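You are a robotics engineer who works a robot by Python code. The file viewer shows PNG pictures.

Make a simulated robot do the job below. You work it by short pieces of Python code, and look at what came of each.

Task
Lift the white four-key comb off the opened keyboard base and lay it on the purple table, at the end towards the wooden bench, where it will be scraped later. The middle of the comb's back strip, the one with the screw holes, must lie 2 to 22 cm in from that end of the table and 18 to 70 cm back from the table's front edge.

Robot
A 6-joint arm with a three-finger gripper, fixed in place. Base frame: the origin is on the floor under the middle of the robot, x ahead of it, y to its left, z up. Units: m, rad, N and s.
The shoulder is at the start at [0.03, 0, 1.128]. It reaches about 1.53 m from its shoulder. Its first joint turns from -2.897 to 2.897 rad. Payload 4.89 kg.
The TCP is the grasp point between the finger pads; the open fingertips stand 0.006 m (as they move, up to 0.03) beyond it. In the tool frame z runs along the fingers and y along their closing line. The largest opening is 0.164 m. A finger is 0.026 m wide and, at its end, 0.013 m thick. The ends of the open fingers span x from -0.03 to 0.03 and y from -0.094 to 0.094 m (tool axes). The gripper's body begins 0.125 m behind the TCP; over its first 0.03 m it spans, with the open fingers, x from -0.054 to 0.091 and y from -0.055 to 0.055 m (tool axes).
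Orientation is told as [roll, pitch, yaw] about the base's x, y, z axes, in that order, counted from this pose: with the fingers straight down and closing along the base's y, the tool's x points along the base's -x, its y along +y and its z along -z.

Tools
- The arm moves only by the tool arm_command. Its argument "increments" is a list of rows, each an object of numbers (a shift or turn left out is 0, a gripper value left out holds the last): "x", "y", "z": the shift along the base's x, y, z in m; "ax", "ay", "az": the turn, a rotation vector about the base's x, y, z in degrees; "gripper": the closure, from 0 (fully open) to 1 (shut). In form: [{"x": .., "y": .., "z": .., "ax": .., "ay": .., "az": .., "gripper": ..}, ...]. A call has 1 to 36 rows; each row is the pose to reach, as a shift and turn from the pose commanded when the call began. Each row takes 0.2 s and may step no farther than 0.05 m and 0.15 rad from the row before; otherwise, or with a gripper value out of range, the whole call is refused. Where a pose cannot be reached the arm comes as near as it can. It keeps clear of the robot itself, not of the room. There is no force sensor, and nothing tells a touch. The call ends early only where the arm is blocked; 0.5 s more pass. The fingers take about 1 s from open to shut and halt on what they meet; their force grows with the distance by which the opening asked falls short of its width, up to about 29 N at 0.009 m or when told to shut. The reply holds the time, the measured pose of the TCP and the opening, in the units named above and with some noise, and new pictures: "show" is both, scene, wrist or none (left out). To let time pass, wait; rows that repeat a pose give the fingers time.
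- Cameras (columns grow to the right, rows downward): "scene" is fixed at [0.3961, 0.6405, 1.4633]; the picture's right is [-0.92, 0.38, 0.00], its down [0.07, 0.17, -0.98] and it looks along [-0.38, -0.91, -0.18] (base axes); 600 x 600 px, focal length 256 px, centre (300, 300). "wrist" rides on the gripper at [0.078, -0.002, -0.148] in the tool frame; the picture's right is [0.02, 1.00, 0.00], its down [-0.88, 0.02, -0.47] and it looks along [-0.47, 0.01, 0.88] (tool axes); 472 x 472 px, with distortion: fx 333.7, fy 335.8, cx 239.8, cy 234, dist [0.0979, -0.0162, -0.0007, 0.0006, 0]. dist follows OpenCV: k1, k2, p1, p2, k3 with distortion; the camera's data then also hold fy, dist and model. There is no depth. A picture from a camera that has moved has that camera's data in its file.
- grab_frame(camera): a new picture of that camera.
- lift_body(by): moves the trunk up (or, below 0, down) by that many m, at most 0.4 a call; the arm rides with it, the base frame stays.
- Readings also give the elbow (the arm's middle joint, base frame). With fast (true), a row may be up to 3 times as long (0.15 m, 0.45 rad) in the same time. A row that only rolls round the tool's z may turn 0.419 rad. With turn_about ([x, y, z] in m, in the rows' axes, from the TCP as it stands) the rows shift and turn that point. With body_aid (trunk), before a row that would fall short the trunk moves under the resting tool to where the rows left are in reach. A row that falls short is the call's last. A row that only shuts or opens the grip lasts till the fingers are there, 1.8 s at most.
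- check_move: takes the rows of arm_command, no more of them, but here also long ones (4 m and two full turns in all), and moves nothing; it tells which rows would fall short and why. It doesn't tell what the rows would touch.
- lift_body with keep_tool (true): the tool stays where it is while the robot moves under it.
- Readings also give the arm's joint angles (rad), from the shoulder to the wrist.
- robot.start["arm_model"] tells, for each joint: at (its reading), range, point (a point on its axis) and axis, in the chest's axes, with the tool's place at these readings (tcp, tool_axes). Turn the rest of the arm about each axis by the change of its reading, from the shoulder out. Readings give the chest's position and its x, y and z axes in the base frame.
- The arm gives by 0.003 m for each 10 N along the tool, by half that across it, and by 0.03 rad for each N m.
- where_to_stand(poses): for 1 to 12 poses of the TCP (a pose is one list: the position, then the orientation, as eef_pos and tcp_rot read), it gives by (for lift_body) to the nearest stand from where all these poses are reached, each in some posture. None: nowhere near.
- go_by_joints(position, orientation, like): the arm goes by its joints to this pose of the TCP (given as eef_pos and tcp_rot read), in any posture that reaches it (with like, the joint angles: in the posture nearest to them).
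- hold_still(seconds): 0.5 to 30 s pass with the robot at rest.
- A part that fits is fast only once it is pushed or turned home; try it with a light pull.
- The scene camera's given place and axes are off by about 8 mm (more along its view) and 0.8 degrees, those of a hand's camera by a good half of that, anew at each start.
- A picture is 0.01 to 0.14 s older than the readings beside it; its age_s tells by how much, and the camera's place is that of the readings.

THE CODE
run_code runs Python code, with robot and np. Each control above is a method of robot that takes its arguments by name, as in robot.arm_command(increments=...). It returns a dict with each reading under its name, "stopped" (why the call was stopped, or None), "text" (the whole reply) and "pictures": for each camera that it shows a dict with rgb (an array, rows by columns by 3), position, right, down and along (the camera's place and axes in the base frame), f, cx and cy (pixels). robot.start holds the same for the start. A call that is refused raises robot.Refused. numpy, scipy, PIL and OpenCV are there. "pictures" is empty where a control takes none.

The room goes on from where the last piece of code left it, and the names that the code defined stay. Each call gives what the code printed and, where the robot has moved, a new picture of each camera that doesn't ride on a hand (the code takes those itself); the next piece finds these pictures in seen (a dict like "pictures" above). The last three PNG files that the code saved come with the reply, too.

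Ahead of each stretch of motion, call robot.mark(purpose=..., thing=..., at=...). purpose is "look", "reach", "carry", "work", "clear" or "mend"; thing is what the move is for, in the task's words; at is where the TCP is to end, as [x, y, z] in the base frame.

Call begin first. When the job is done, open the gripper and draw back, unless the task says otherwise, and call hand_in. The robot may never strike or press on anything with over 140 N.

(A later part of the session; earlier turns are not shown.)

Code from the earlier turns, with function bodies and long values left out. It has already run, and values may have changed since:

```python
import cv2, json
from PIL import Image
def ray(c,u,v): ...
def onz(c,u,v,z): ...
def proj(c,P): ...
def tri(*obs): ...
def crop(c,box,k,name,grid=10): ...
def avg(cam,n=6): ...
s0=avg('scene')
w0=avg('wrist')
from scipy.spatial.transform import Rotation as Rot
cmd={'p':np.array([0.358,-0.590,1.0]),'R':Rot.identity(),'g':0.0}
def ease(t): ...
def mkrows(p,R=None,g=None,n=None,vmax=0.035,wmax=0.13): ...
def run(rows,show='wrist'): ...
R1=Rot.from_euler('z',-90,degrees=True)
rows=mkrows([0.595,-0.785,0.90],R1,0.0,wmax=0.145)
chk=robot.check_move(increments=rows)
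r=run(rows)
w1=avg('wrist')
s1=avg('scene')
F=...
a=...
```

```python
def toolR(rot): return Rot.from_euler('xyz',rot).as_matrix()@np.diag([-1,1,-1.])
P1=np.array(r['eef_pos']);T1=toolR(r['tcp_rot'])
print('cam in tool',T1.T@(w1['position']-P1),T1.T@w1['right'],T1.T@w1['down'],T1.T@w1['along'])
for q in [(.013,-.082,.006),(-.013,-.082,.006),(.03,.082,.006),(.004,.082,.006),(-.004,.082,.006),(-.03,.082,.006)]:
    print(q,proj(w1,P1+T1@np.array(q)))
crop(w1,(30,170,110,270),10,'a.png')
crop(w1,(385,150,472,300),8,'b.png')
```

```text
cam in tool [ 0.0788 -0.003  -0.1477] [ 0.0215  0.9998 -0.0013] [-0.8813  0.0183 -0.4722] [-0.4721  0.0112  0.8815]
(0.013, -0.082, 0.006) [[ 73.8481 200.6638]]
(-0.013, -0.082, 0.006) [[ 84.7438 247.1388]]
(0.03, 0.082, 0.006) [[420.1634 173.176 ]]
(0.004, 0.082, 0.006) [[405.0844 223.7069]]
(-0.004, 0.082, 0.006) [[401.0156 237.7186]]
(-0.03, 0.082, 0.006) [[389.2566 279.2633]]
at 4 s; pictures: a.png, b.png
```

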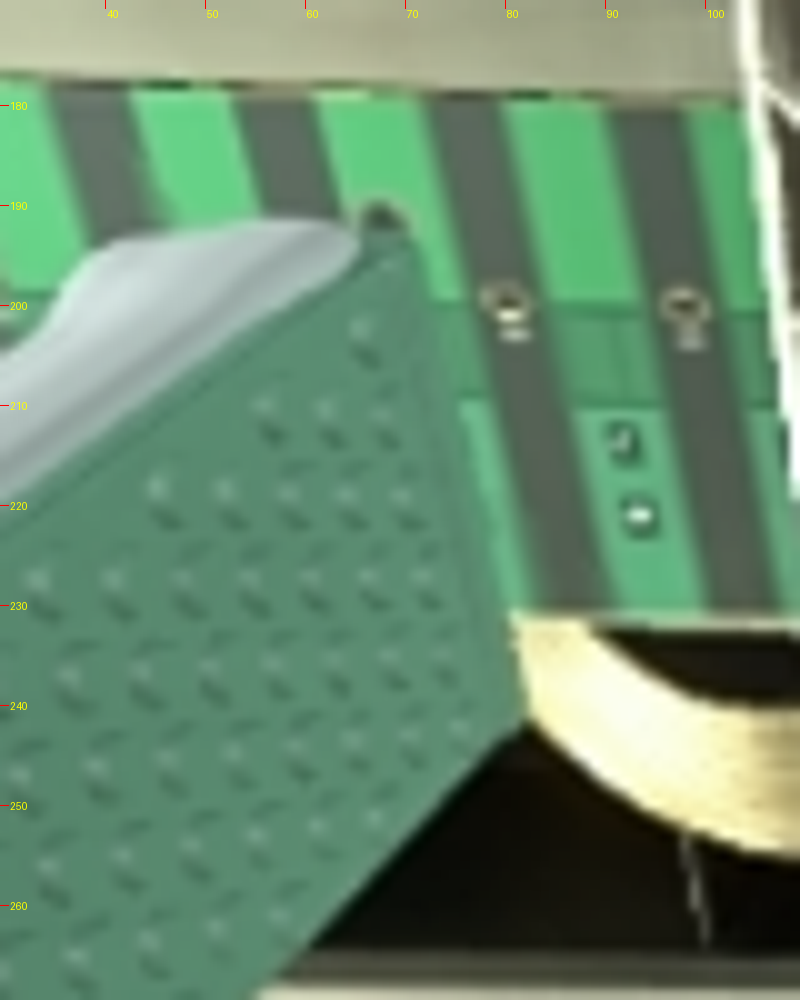

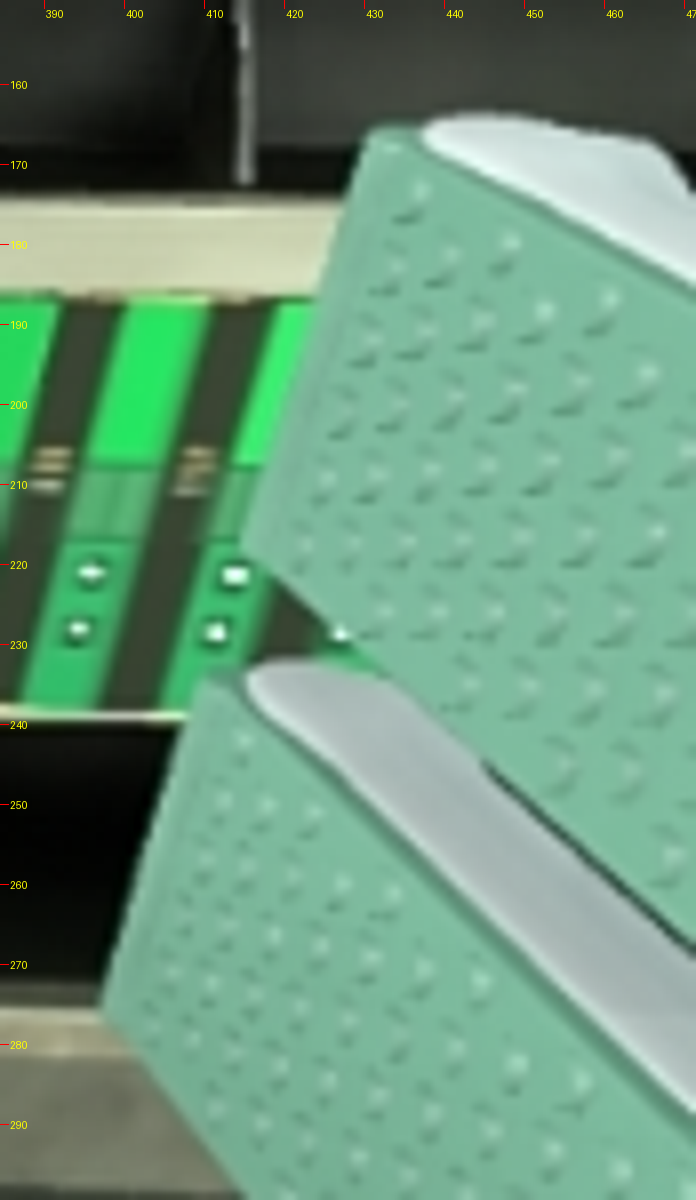

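```python
from scipy.optimize import least_squares
Rc_nom=np.c_[T1.T@w1['right'],T1.T@w1['down'],T1.T@w1['along']]
def corr(c,x):
    R=np.c_[c['right'],c['down'],c['along']]
    T=R@Rc_nom.T
    R2=R@Rot.from_rotvec(x[3:6]).as_matrix()
    d=dict(c); d['position']=np.array(c['position'])+T@x[:3]; d['right'],d['down'],d['along']=R2.T
    return d
def corrs(c,x):
    R=np.c_[c['right'],c['down'],c['along']]
    R2=R@Rot.from_rotvec(x[3:6]).as_matrix()
    d=dict(c); d['position']=np.array(c['position'])+R@x[:3]; d['right'],d['down'],d['along']=R2.T
    return d
tips=[((.013,-.082,.006),(70.3,192.5)),((-.013,-.082,.006),(82.2,241.3)),((.03,.082,.006),(430.5,165.3)),((.004,.082,.006),(414.5,217.5)),((-.004,.082,.006),(409.5,234)),((-.03,.082,.006),(397,276))]
F={'k4 front +x':((166.3,357),(369,9.5)),'k3 front +x':((166,331.5),(287,3.7)),
'k1 hook a':((100,267.5),(81,112.5)),'k1 hook b':((101,276),(100.5,114.5)),
'k4 hook a':((112.5,365),(332.5,135.5)),'k4 hook b':((113.5,371),(351,136.5)),
'k2 hook a':((105.5,307.5),(178,123)),'k3 hook a':((109,335.5),(251.5,130)),
'hole7':((41.3,349),(300.6,255.3)),'hole6':((38.8,340.7),(282.4,253.7)),'hole5':((34.3,322.3),(244.4,251)),'hole4':((31.3,308),(216.4,248.7)),'dot':((29.8,299.8),(202.4,246.9)),'dot2':((41,343.3),(290,252.9)),
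'pcb screw':((68.7,302.8),(219.8,198.8)),'orange':((87.8,358.2),(349.7,193.3)),
'k2 cross':((103,297.7),(192.3,135.5)),'k4 cross':((110,353.3),(329,146.3)),
'k2 Xa':((66.5,296.3),(192,192)),'k3 Xb':((68,324.2),(250.3,207)),'k4 Xa':((77.5,351.7),(318,201.3))}
def res(x):
    a,b=corr(w0,x),corr(w1,x); o=[]
    for q,uv in tips: o+=list((proj(b,P1+T1@(np.array(q)+[0,0,x[6]]))[0]-uv)/1.0)
    for n,(p,q) in F.items():
        P,_=tri((a,*p),(b,*q)); o+=list((proj(a,P)[0]-p)/.7)+list((proj(b,P)[0]-q)/.7)
    return np.r_[o,x[:3]/.004,x[3:6]/.007,x[6]/.001]
sol=least_squares(res,np.zeros(7),x_scale=.003);X=sol.x;print(X,np.sqrt(np.diag(np.linalg.inv(sol.jac.T@sol.jac))),sol.cost,sol.fun[:12])
a,b=corr(w0,X),corr(w1,X)
for n,(p,q) in F.items():
    P,e=tri((a,*p),(b,*q)); print(n,P,np.round(e[0],4))
```

```text
[-0.0052  0.0016  0.0032  0.0026 -0.0142 -0.0011 -0.0002] [0.0005 0.0004 0.001  0.0026 0.0015 0.002  0.001 ] 16.65742068604566 [ 0.6792  1.5239  0.4875  0.948  -0.2461 -0.701  -0.5082  0.5645  0.1318
 -1.185   0.1006  0.3756]
k4 front +x [ 0.6656 -0.6924  0.804 ] 0.0002
k3 front +x [ 0.6183 -0.6893  0.8039] 0.0
k1 hook a [ 0.4979 -0.7461  0.8315] 0.0001
k1 hook b [ 0.5091 -0.7467  0.8317] 0.0
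k4 hook a [ 0.6494 -0.7556  0.8314] 0.0004
k4 hook b [ 0.6608 -0.7561  0.8311] 0.0005
k2 hook a [ 0.5547 -0.7498  0.831 ] 0.0003
k3 hook a [ 0.5997 -0.7531  0.8301] 0.0004
hole7 [ 0.6431 -0.8546  0.8105] 0.0001
hole6 [ 0.6282 -0.854   0.8104] 0.0002
hole5 [ 0.5972 -0.8523  0.8098] 0.0001
hole4 [ 0.5744 -0.8507  0.8094] 0.0001
dot [ 0.5628 -0.8502  0.8079] 0.0
dot2 [ 0.6346 -0.8538  0.8087] 0.0001
pcb screw [ 0.5769 -0.8124  0.7965] 0.0001
orange [ 0.6787 -0.8072  0.7945] 0.0002
k2 cross [ 0.5594 -0.7621  0.8074] 0.0001
k4 cross [ 0.654  -0.7677  0.8083] 0.0002
k2 Xa [ 0.5566 -0.8039  0.8085] 0.0011
k3 Xb [ 0.6011 -0.8129  0.8094] 0.0006
k4 Xa [ 0.6518 -0.8099  0.8073] 0.001
at 4 s; pictures: none, as the robot has not moved
```

```python
R2=Rot.from_euler('z',-93.5,degrees=True)
robot.mark(purpose='reach',thing='white four-key comb',at=[0.580,-0.788,0.862])
r2=run(mkrows([0.580,-0.788,0.862],R2,0.46,n=6))
w2=avg('wrist')
Image.fromarray(w2['rgb']).resize((1416,1416),Image.BICUBIC).save('w.png')
```

```text
time_s: 5.6
eef_pos: [0.5796, -0.7875, 0.8622]
tcp_rot: [0.003, 0.0, -1.636]
width: 0.0884
joint angles: [0.962, 0.853, 0.0, 2.285, 0.002, 1.569, 0.674]
elbow: [0.2853, -0.3673, 1.5211]
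joints allow a turn about the tool's z of: [2.269, -3.665]
trunk travel left (down, up): [-0.175, 0.215]
chest position: [-0.0011, 0.0007, 1.1285]
chest axes: [[1.0, 0.0, 0.0001], [0.0, 1.0, 0.0], [-0.0001, 0.0, 1.0]] 
stopped None cmd [ 0.58  -0.788  0.862]
at 6 s; pictures: scene, w.png
```

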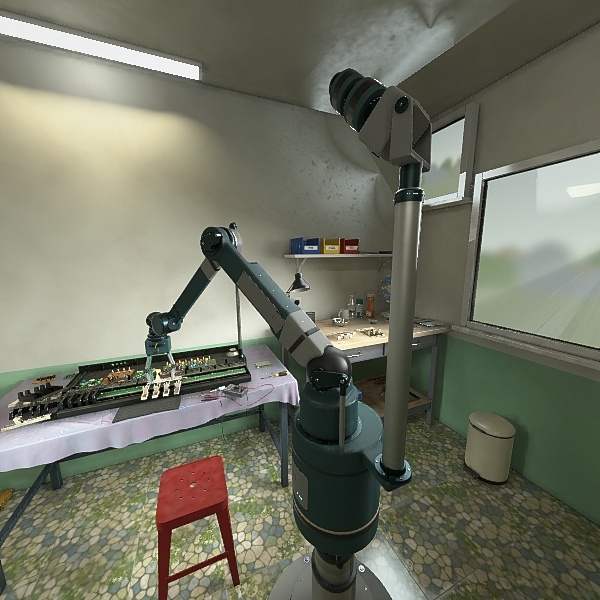

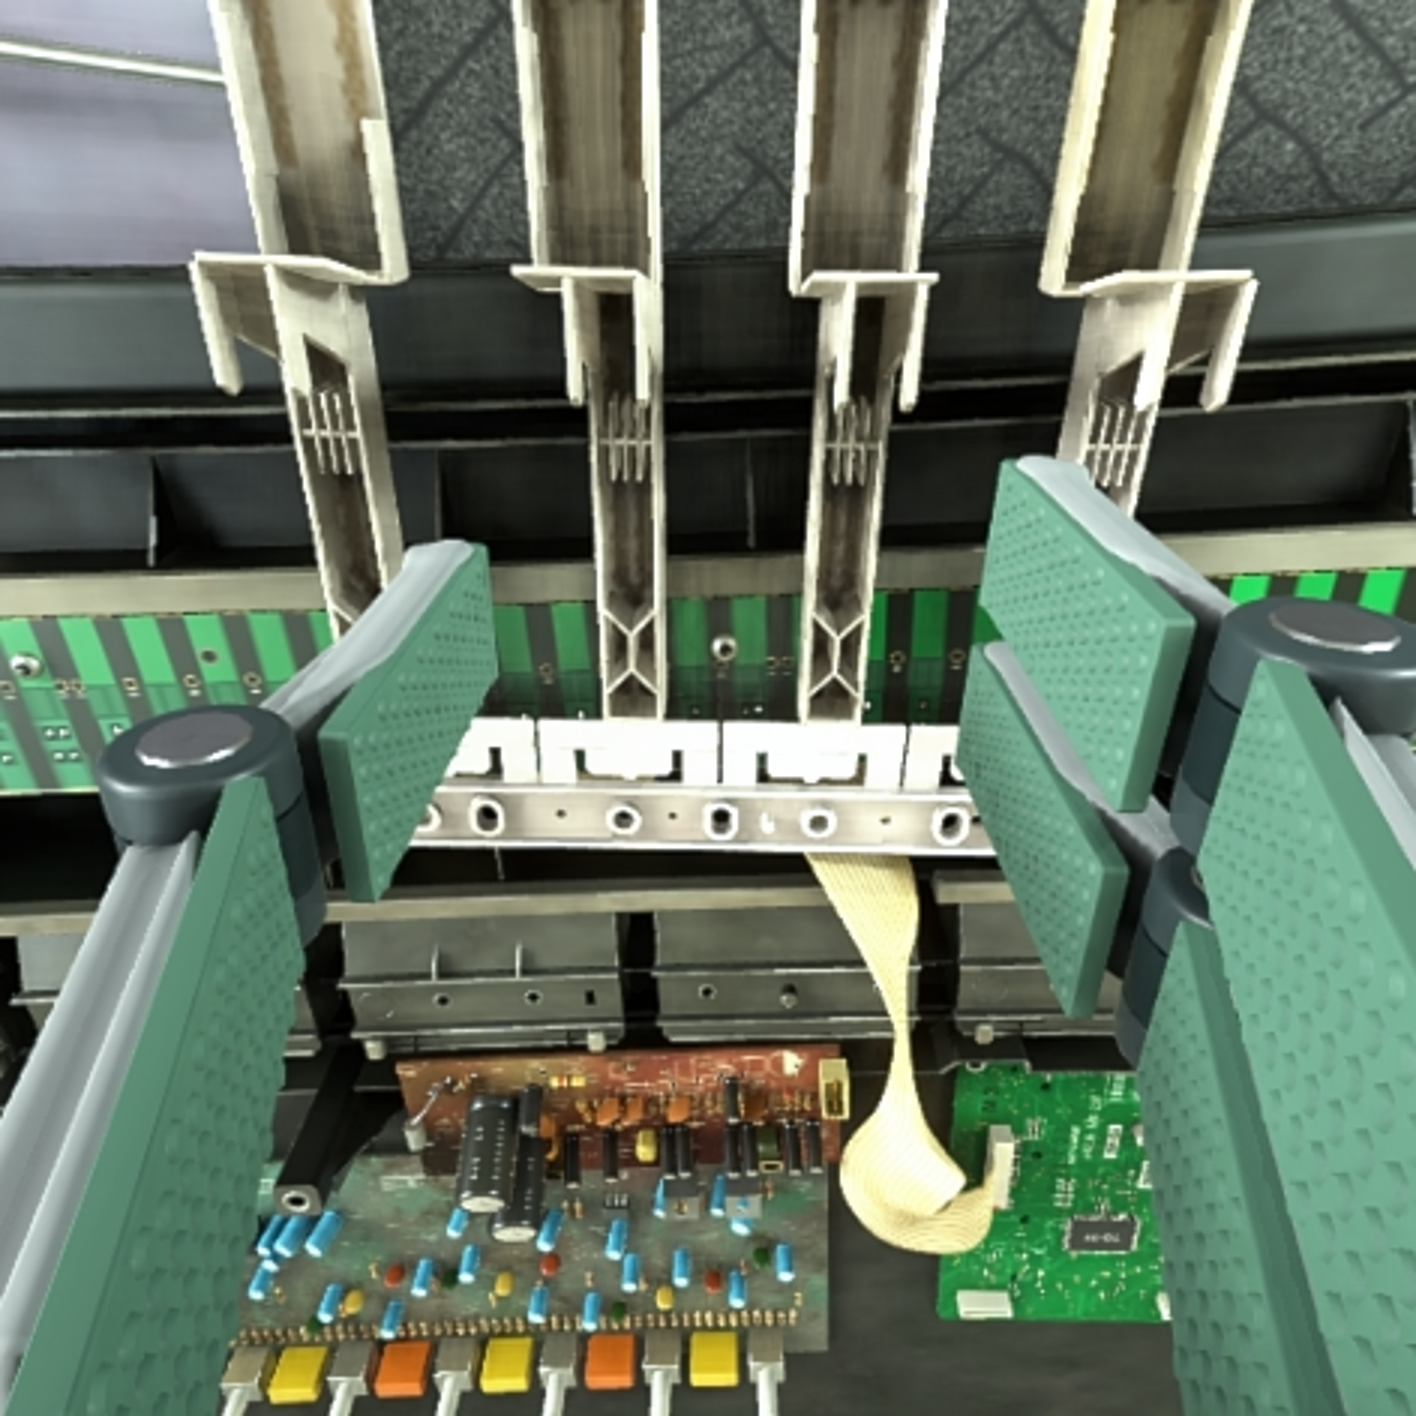

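```python
crop(w2,(140,120,350,290),6,'a.png')
P2=np.array(r2['eef_pos']);T2=toolR(r2['tcp_rot'])
c2=corr(w2,X)
for n,(p,q) in F.items():
    P,e=tri((a,*p),(b,*q)); print(n,proj(c2,P)[0])
for e in [.02,.025,.03]:
    print(e,[proj(c2,P2+T2@np.array((x,y*.0442,e)))[0].round(1) for x,y in [(.013,-1),(-.013,-1),(.03,1),(.004,1),(-.004,1),(-.03,1)]])
```

```text
k4 front +x [418.0792 -21.4095]
k3 front +x [315.3076 -19.6428]
k1 hook a [ 76.5822 129.9728]
k1 hook b [ 99.3857 130.9228]
k4 hook a [378.2217 135.6511]
k4 hook b [401.5074 135.0486]
k2 hook a [190.7123 133.9864]
k3 hook a [278.4469 136.0065]
hole7 [336.9745 274.7068]
hole6 [315.5224 274.3841]
hole5 [271.4032 273.3772]
hole4 [239.2911 272.1477]
dot [223.1968 270.9477]
dot2 [324.2415 272.6211]
pcb screw [240.3615 215.4511]
orange [391.9684 200.6892]
k2 cross [206.6806 146.7561]
k4 cross [369.041  148.1948]
k2 Xa [208.593 212.508]
k3 Xb [276.9392 222.8911]
k4 Xa [355.627  214.1219]
0.02 [array([157.6, 183.8]), array([162.5, 228.8]), array([334.1, 154. ]), array([326.3, 203.6]), array([324.1, 217.4]), array([318. , 258.4])]
0.025 [array([159.8, 180.5]), array([164.4, 224.7]), array([331.8, 151.4]), array([324.3, 200. ]), array([322.3, 213.5]), array([316.4, 253.9])]
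0.03 [array([161.9, 177.5]), array([166.2, 220.9]), array([329.6, 148.9]), array([322.4, 196.5]), array([320.5, 209.8]), array([314.8, 249.5])]
at 6 s; pictures: a.png
```

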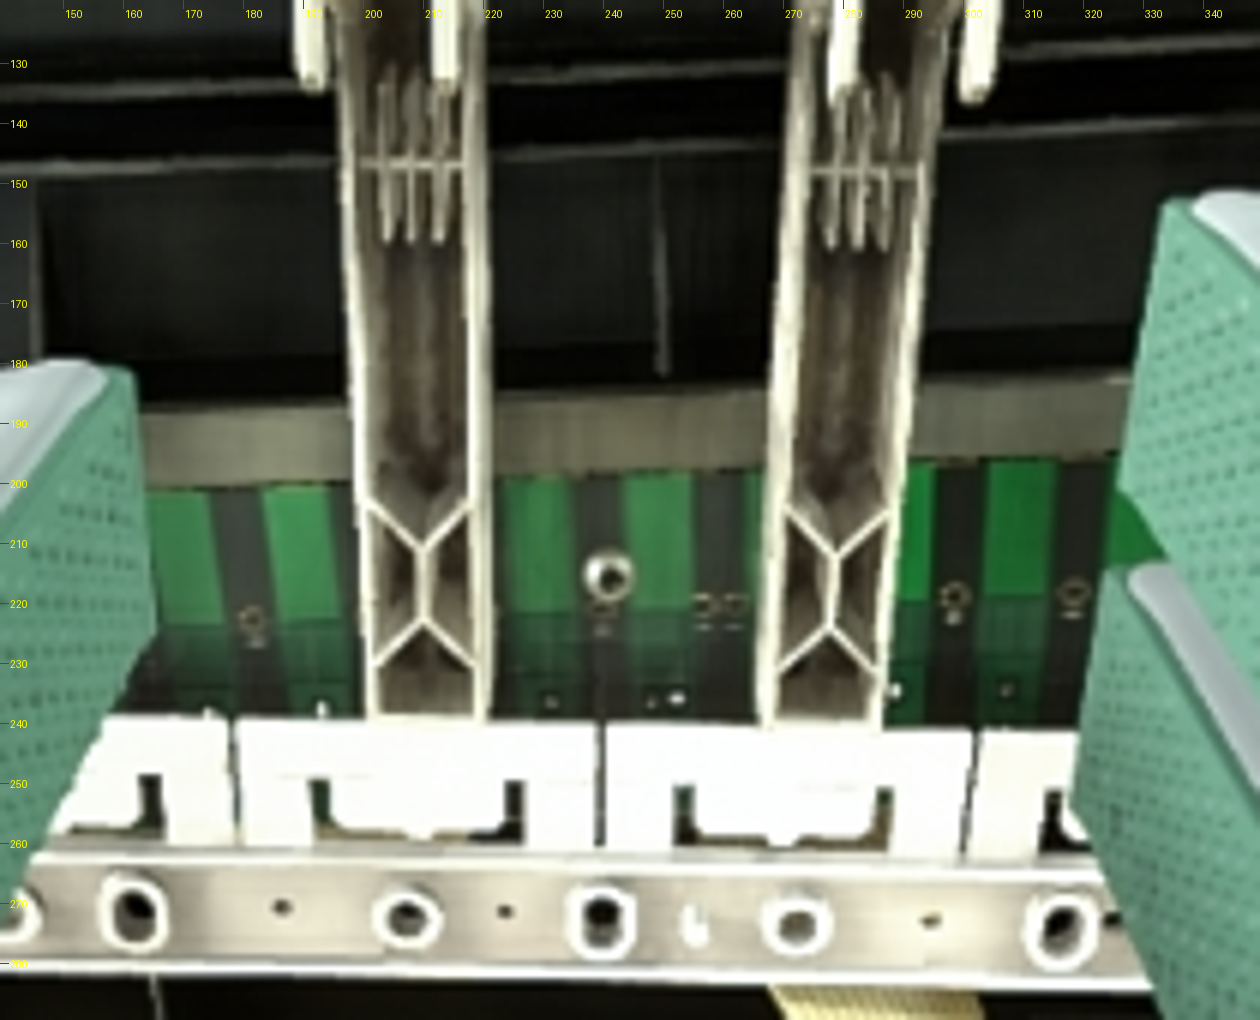

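```python
for n,uv,z in [('k2L front',(196.3,150),.807),('k2L back',(200.2,237),.809),('k3R front',(294.7,150),.807),('k3R back',(286.4,239),.809),('plate',(243,240),.809),('k3 hook b',(302,136.5),.831),('k2 hook a',(191,134.5),.831),('strip mid',(239.8,272.3),.8095),('strip back',(239,282.5),.81)]:
    P=onz(c2,*uv,z); print(n,P,T2.T@(P-P2))
```

```text
k2L front [ 0.553  -0.7638  0.807 ] [ 0.0219 -0.0283  0.0551]
k2L back [ 0.5494 -0.8214  0.809 ] [-0.0358 -0.0281  0.0531]
k3R front [ 0.6115 -0.7666  0.807 ] [0.023  0.0303 0.0553]
k3R back [ 0.6075 -0.8254  0.809 ] [-0.036   0.0302  0.0533]
plate [ 0.5782 -0.8249  0.809 ] [-0.0374  0.0009  0.0532]
k3 hook b [ 0.6116 -0.7538  0.831 ] [0.0358 0.0297 0.0313]
k2 hook a [ 0.5548 -0.7501  0.831 ] [ 0.0357 -0.0273  0.0311]
strip mid [ 0.5748 -0.8508  0.8095] [-0.0634 -0.0009  0.0527]
strip back [ 0.5738 -0.8592  0.81  ] [-0.0719 -0.0013  0.0522]
at 6 s; pictures: none, as the robot has not moved
```

```python
robot.mark(purpose='reach',thing='white four-key comb',at=[0.581,-0.7868,0.8262])
rows=mkrows([0.581,-0.7868,0.8262],R2,0.50,n=5)
for g in [0.58,0.64,0.685]:
    rows.append(dict(rows[-1],gripper=g))
r3=run(rows)
w3=avg('wrist')
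Image.fromarray(w3['rgb']).resize((1416,1416),Image.BICUBIC).save('w.png')
```

```text
time_s: 8.4
eef_pos: [0.5803, -0.7871, 0.8263]
tcp_rot: [0.004, -0.002, -1.636]
width: 0.0578
joint angles: [0.96, 0.894, 0.0, 2.328, 0.002, 1.567, 0.675]
elbow: [0.2937, -0.3803, 1.5001]
joints allow a turn about the tool's z of: [2.269, -3.665]
trunk travel left (down, up): [-0.175, 0.215]
chest position: [-0.001, 0.0006, 1.1285]
chest axes: [[1.0, 0.0, 0.0], [0.0, 1.0, 0.0], [0.0, 0.0, 1.0]] 
stopped None cmd [ 0.581  -0.7868  0.8262]
at 8 s; pictures: scene, w.png
```

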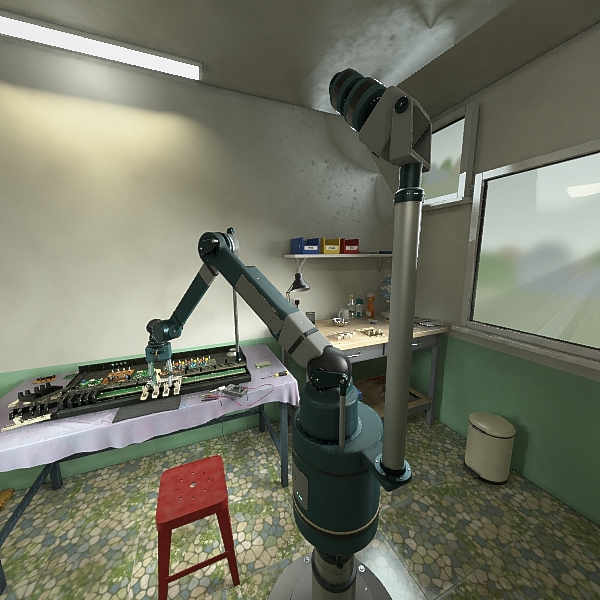

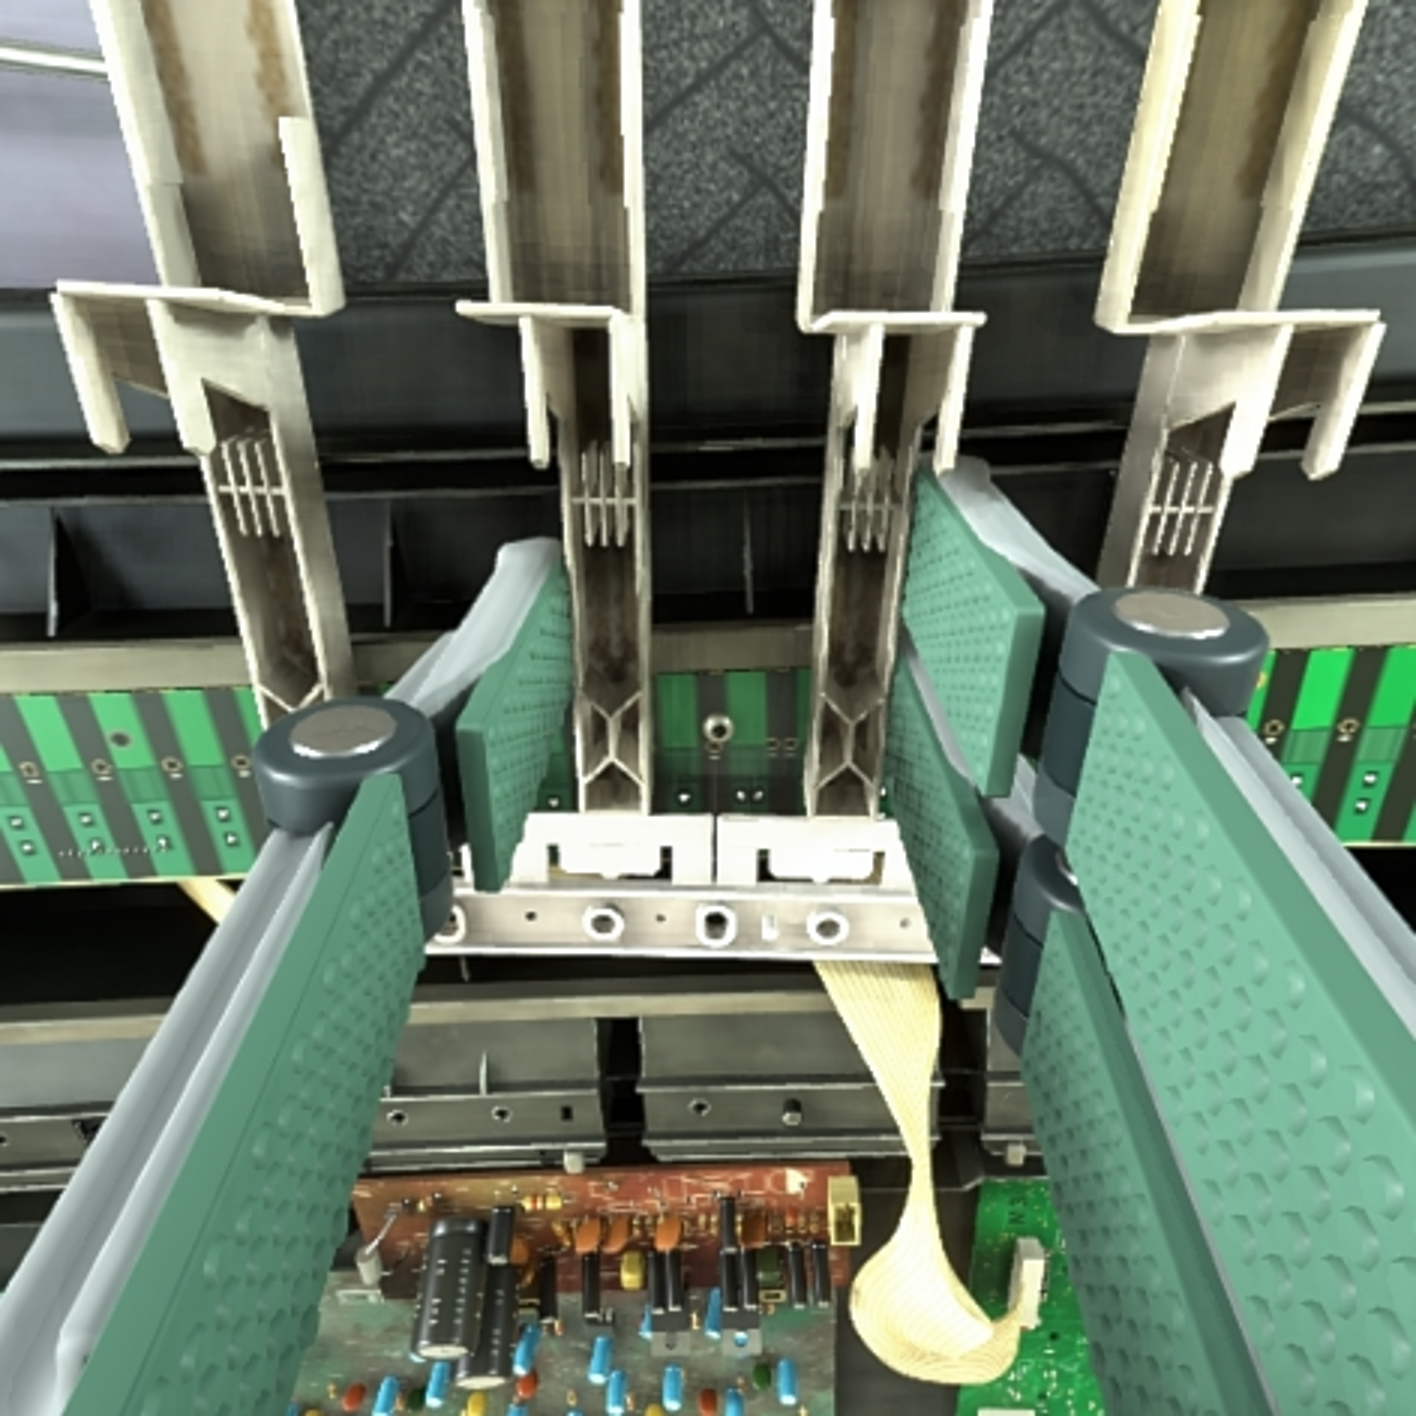

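```python
robot.mark(purpose='carry',thing='white four-key comb',at=[0.575,-0.787,0.90])
r4=run(mkrows([0.575,-0.787,0.90],R2,None,n=6))
w4=avg('wrist'); s4=avg('scene')
Image.fromarray(w4['rgb']).resize((1416,1416),Image.BICUBIC).save('w.png')
crop(s4,(110,320,310,430),7,'s.png')
```

```text
time_s: 10.1
eef_pos: [0.5753, -0.7871, 0.899]
tcp_rot: [0.003, -0.002, -1.636]
width: 0.0578
joint angles: [0.965, 0.808, 0.0, 2.244, 0.0, 1.567, 0.67]
elbow: [0.2739, -0.3506, 1.5382]
joints allow a turn about the tool's z of: [2.269, -3.665]
trunk travel left (down, up): [-0.175, 0.215]
chest position: [-0.0009, 0.0005, 1.1285]
chest axes: [[1.0, 0.0, -0.0001], [0.0, 1.0, 0.0001], [0.0001, -0.0001, 1.0]] 
stopped None cmd [ 0.575 -0.787  0.9  ]
at 10 s; pictures: scene, w.png, s.png
```

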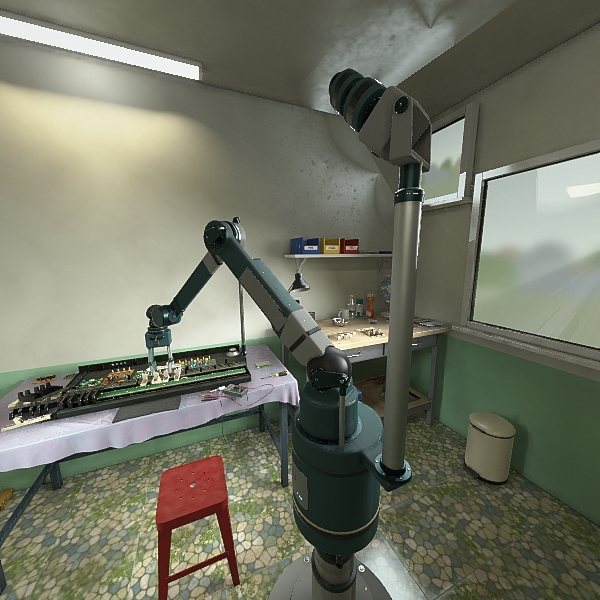

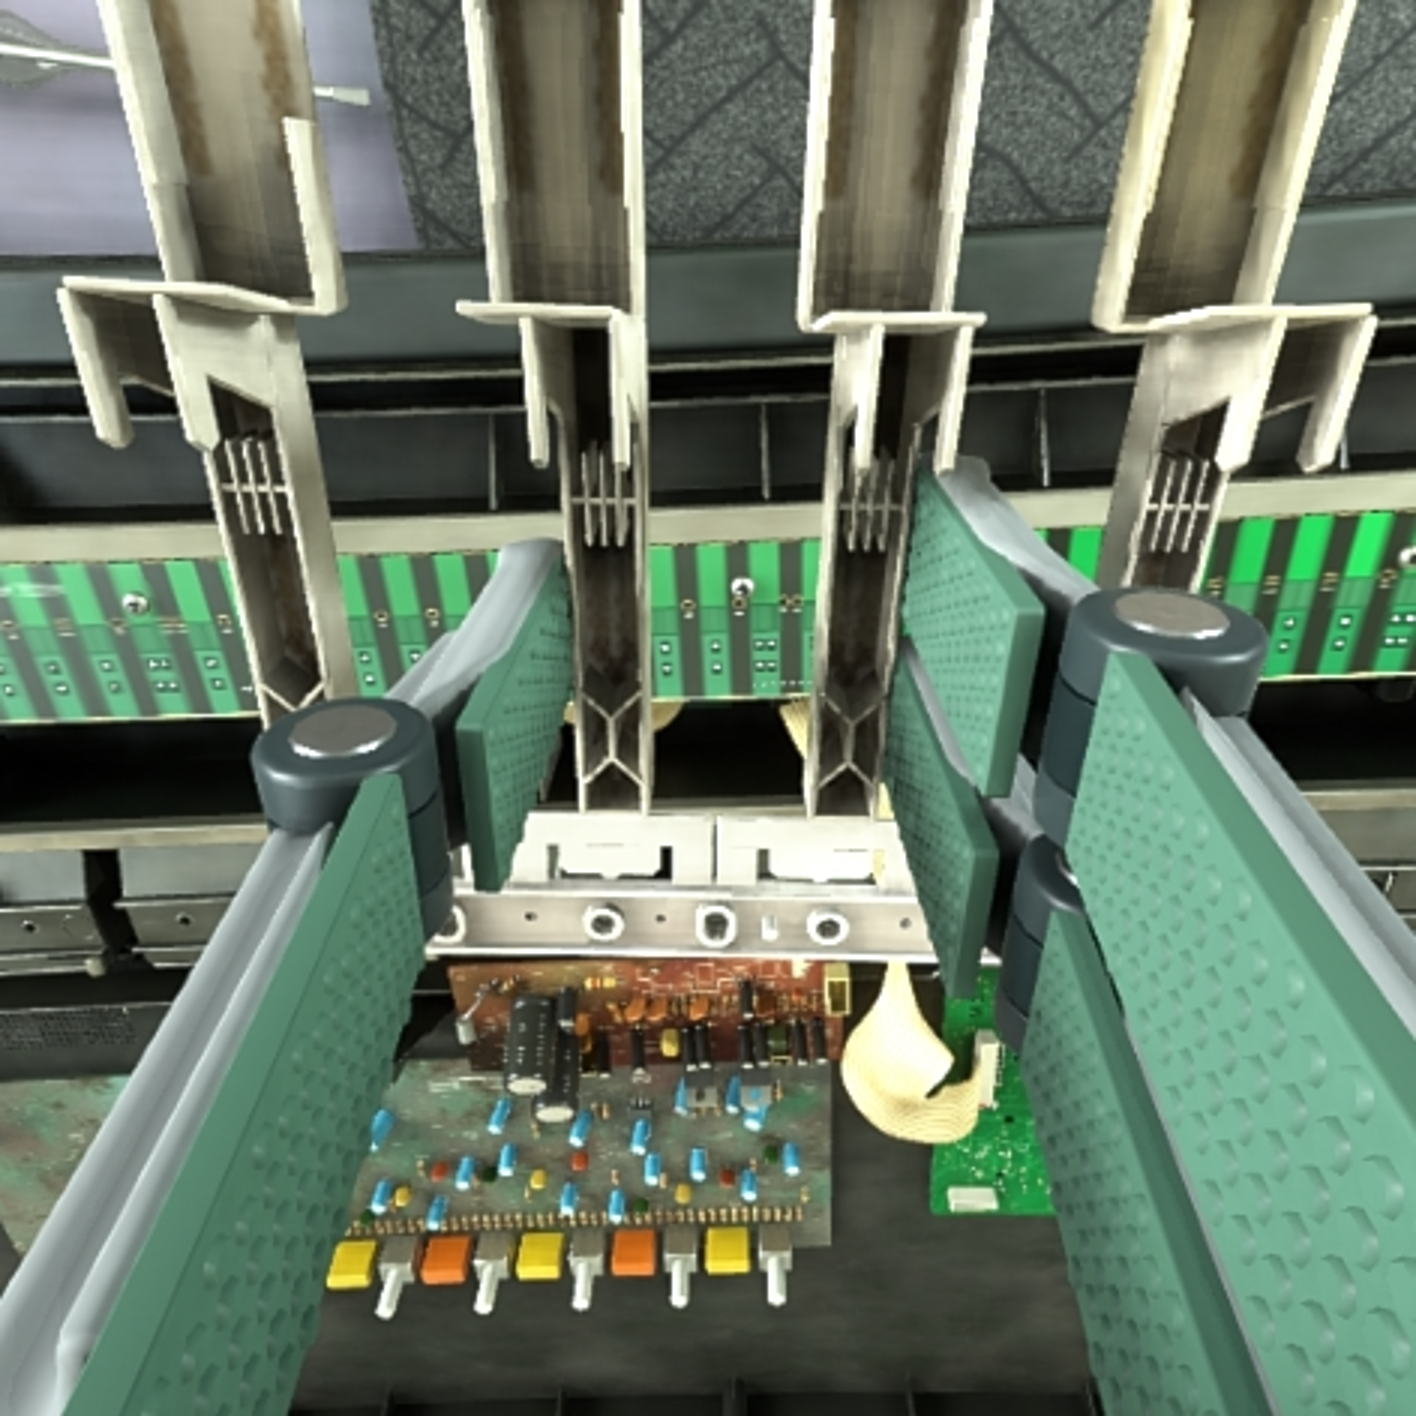

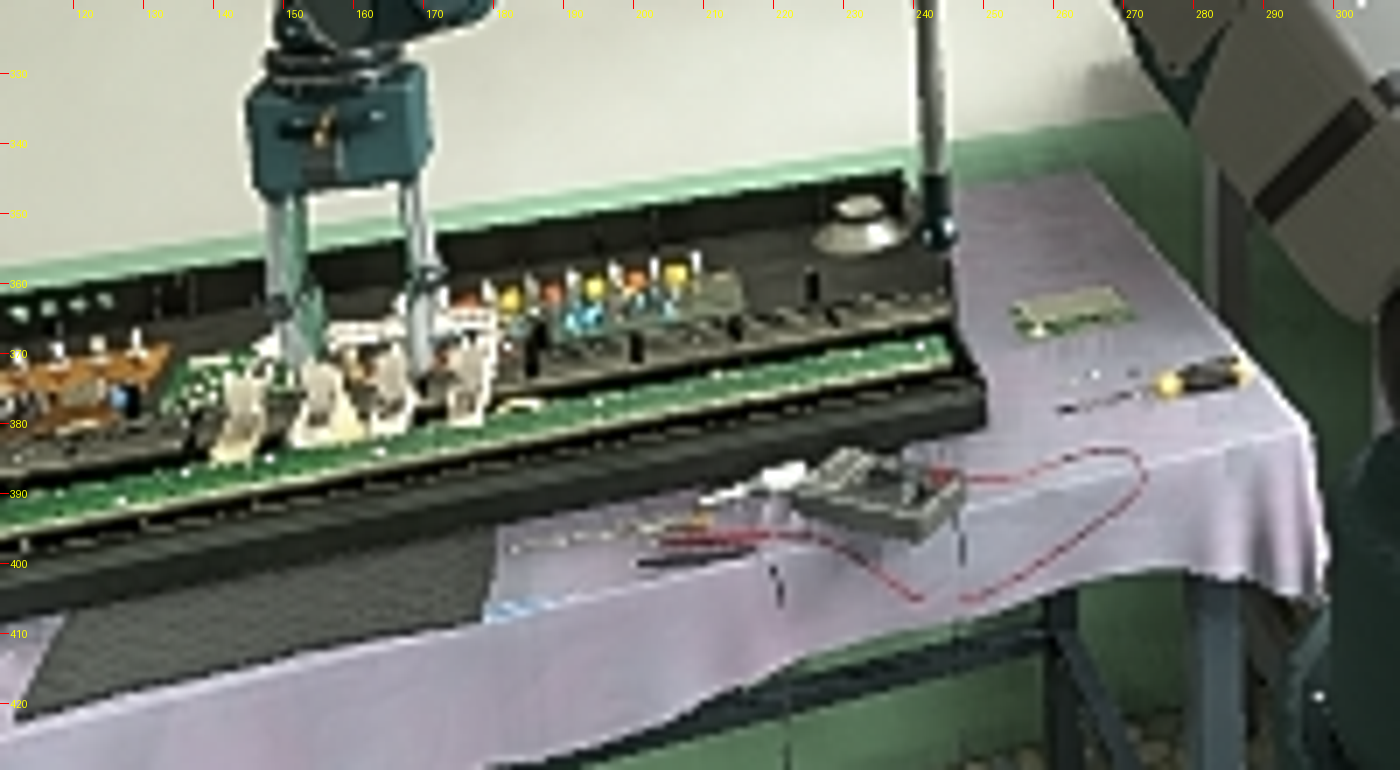

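```python
c0,c1,c2,c3,c4=[corr(w,X) for w in (w0,w1,w2,w3,w4)]
crop(w0,(120,150,240,270),9,'a.png')
crop(w4,(80,0,200,100),9,'b.png')
# plane sweep on the mat between wrist views
def ortho(c,z,xs,ys):
    G=np.stack(np.meshgrid(xs,ys),-1).reshape(-1,2)
    uv=proj(c,np.c_[G,np.full(len(G),z)]).reshape(len(ys),len(xs),2).astype(np.float32)
    return cv2.remap(c['rgb'],uv[...,0],uv[...,1],cv2.INTER_LINEAR)
xs=np.arange(.70,.76,.0005);ys=np.arange(-.715,-.675,.0005)
for z in np.arange(.74,.775,.002):
    A=cv2.GaussianBlur(ortho(c0,z,xs,ys).mean(2),(0,0),2);B=cv2.GaussianBlur(ortho(c1,z,xs,ys).mean(2),(0,0),2)
    A=A-cv2.GaussianBlur(A,(0,0),10);B=B-cv2.GaussianBlur(B,(0,0),10)
    print(round(z,3),round(np.corrcoef(A.ravel(),B.ravel())[0,1],3))
```

```text
0.74 -0.03
0.742 -0.044
0.744 -0.06
0.746 -0.057
0.748 -0.04
0.75 -0.012
0.752 0.009
0.754 0.008
0.756 -0.002
0.758 -0.017
0.76 -0.03
0.762 -0.016
0.764 0.005
0.766 0.001
0.768 -0.018
0.77 -0.026
0.772 -0.023
0.774 -0.047
at 10 s; pictures: a.png, b.png
```

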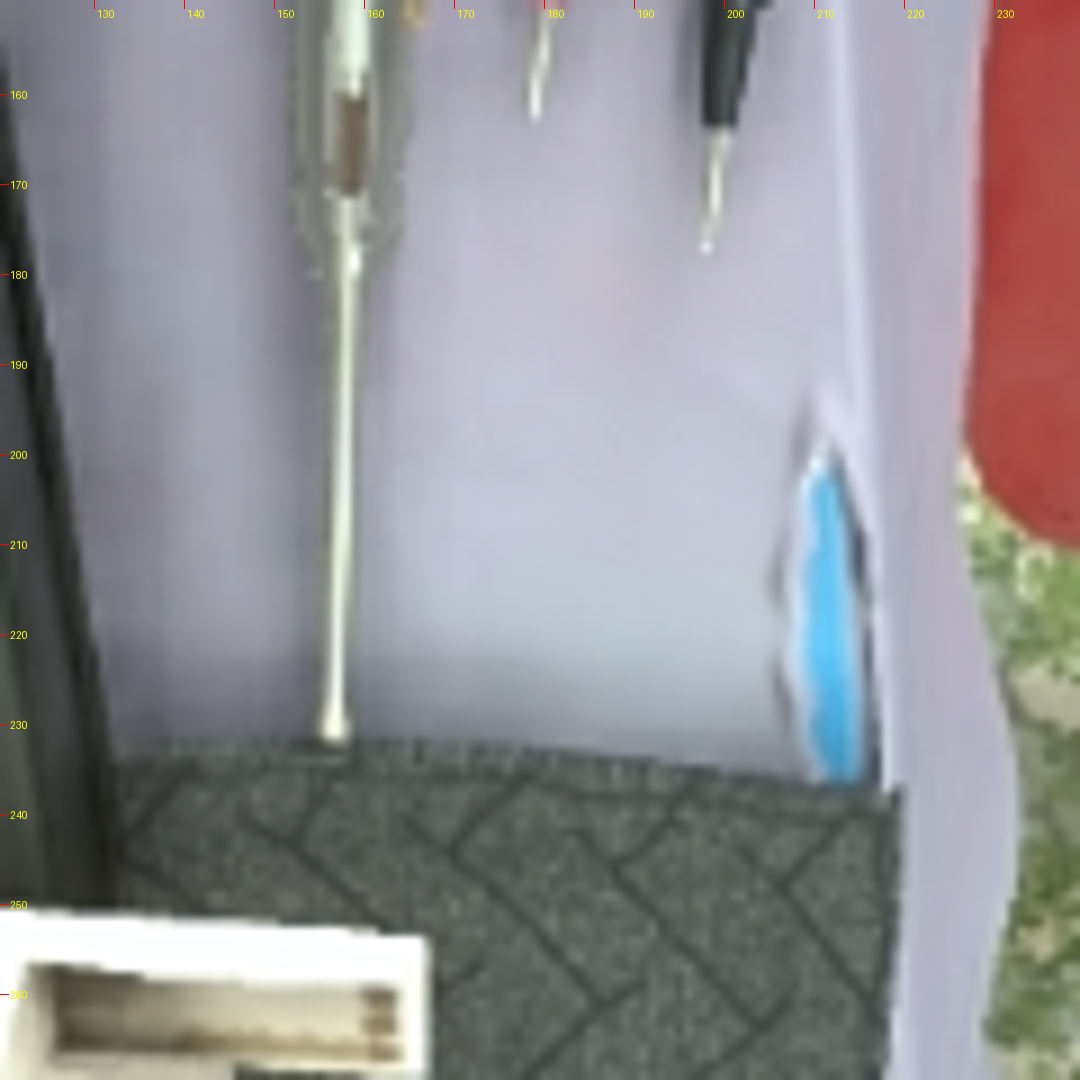

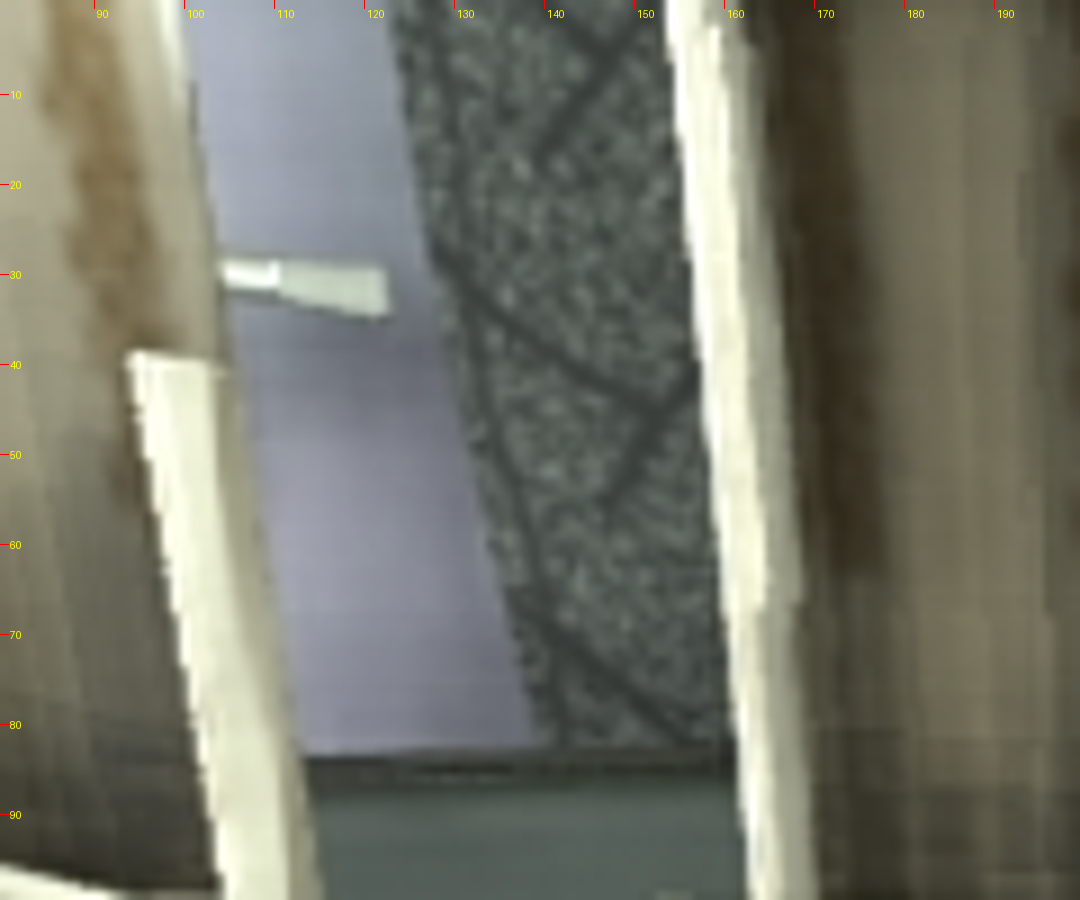

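```python
pts={'tester tip':((156.7,232),(122.6,32.2)),'mat j1':((152.2,243.5),(152.2,45.3)),'mat j2':((170,244.3),(147.5,5.5))}
for n,(p,q) in pts.items(): print(n,tri((c0,*p),(c4,*q)))
zt=0.752
# scene correction
ob=[(onz(c0,219.3,237,zt+.002),(178.5,408.3)),(onz(c0,223,378,zt+.002),(112,422.5)),(onz(c0,156.7,231,zt+.004),(183,398)),(onz(c0,199.5,163.7,zt+.004),(200.7,400)),
 (np.array([.6656,-.6924,.804]),(140.8,397.6)),(np.array([.6183,-.6893,.804]),(151.8,396)),(np.array([.5769,-.8124,.7965]),(165.5,383.2)),(np.array([.656,-.859,.81]),(146.8,381.3)),(np.array([.493,-.853,.81]),(181,376))]
ob=[o for i,o in enumerate(ob) if i!=6]
def res2(x):
    c=corrs(s0,x); return np.r_[np.concatenate([(proj(c,P)[0]-uv)/.7 for P,uv in ob]),x[:2]/.008,x[2]/.015,x[3:]/.014]
so=least_squares(res2,np.zeros(6),x_scale=.01);XS=so.x;print(XS,so.fun)
cs=corrs(s0,XS)
for n,p in dict(frontcorner=(295,380.5),backcorner=(265,344),front1=(179,408.5),front2=(255,390),frontL=(0,441),pcb1=(254,363.5),pcb2=(268,361),pcb3=(272,365),pcb4=(256,368),kbfront=(250.5,380.5),back2=(242,346.5),sdtip=(261,378),sdend=(288,373)).items():
    print(n,onz(cs,*p,zt))
```

```text
tester tip (array([ 0.4926, -0.7009,  0.7556]), [np.float64(8.778888190528432e-07), np.float64(8.778888191308821e-07)])
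mat j1 (array([ 0.5117, -0.7093,  0.7529]), [np.float64(0.0001244221857614984), np.float64(0.00012442218576160473)])
mat j2 (array([ 0.5128, -0.686 ,  0.7522]), [np.float64(4.674551290779939e-05), np.float64(4.6745512907901834e-05)])
[-0.0004 -0.0028 -0.0028  0.0086  0.0073  0.0108] [ 1.0548 -1.0279 -0.5386 -0.1036 -2.0141  0.3877  0.4637  0.3639 -0.4529
  0.5896 -0.1206  0.2362  1.5239 -0.3509  0.2099 -0.2697 -0.0491 -0.3481
 -0.1837  0.6122  0.5232  0.7706]
frontcorner [-0.1103 -0.6478  0.752 ]
backcorner [-0.1174 -1.3292  0.752 ]
front1 [ 0.5002 -0.6147  0.752 ]
front2 [ 0.1275 -0.6365  0.752 ]
frontL [ 1.1473 -0.6601  0.752 ]
pcb1 [ 0.0538 -0.9821  0.752 ]
pcb2 [-0.0442 -0.9837  0.752 ]
pcb3 [-0.0504 -0.9091  0.752 ]
pcb4 [ 0.0579 -0.907   0.752 ]
kbfront [ 0.1268 -0.7533  0.752 ]
back2 [ 0.0671 -1.3484  0.752 ]
sdtip [ 0.0629 -0.7587  0.752 ]
sdend [-0.1066 -0.755   0.752 ]
at 10 s; pictures: none, as the robot has not moved
```

```python
o,d=ray(cs,243.5,355); el=np.array(r4['elbow']); t=((el-o)[:2]@d[:2])/(d[:2]@d[:2]); print('rod end',o+t*d,el)
o,d=ray(cs,238.5,344); print('kb back corner',o+d*(0.125-o[0])/d[0])
R3=Rot.from_euler('z',-90,degrees=True)
rows=mkrows([0.005,-1.125,0.885],R3,None,n=22)
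D=np.linalg.norm([rows[-1]['x'],rows[-1]['y']])
for rw in rows:
    s=np.hypot(rw['x'],rw['y'])/D; rw['z']+=float(0.045*np.sin(np.pi*s))
print(robot.check_move(increments=rows+[dict(rows[-1],z=rows[-1]['z']-0.11,y=rows[-1]['y']-0.02)])['text'])
robot.mark(purpose='carry',thing='white four-key comb',at=[0.005,-1.125,0.885])
r5=run(rows)
w5=avg('wrist'); s5=avg('scene')
Image.fromarray(w5['rgb']).resize((1416,1416),Image.BICUBIC).save('w.png')
crop(s5,(200,290,320,410),9,'s.png')
```

```text
rod end [ 0.2296 -0.3431  1.0765] [ 0.2739 -0.3506  1.5382]
kb back corner [ 0.125  -1.1427  0.8481]
every row is in reach
time_s: 14.7
eef_pos: [0.0045, -1.1241, 0.8855]
tcp_rot: [-0.003, 0.002, -1.576]
width: 0.0578
joint angles: [1.592, 1.089, 0.0, 1.984, -0.003, 1.573, -0.016]
elbow: [0.0199, -0.5251, 1.4057]
joints allow a turn about the tool's z of: [2.967, -2.967]
trunk travel left (down, up): [-0.175, 0.215]
chest position: [-0.0011, 0.0006, 1.1285]
chest axes: [[1.0, 0.0, 0.0001], [0.0, 1.0, 0.0], [-0.0001, 0.0, 1.0]] 
stopped None cmd [ 0.005 -1.125  0.885]
at 15 s; pictures: scene, w.png, s.png
```

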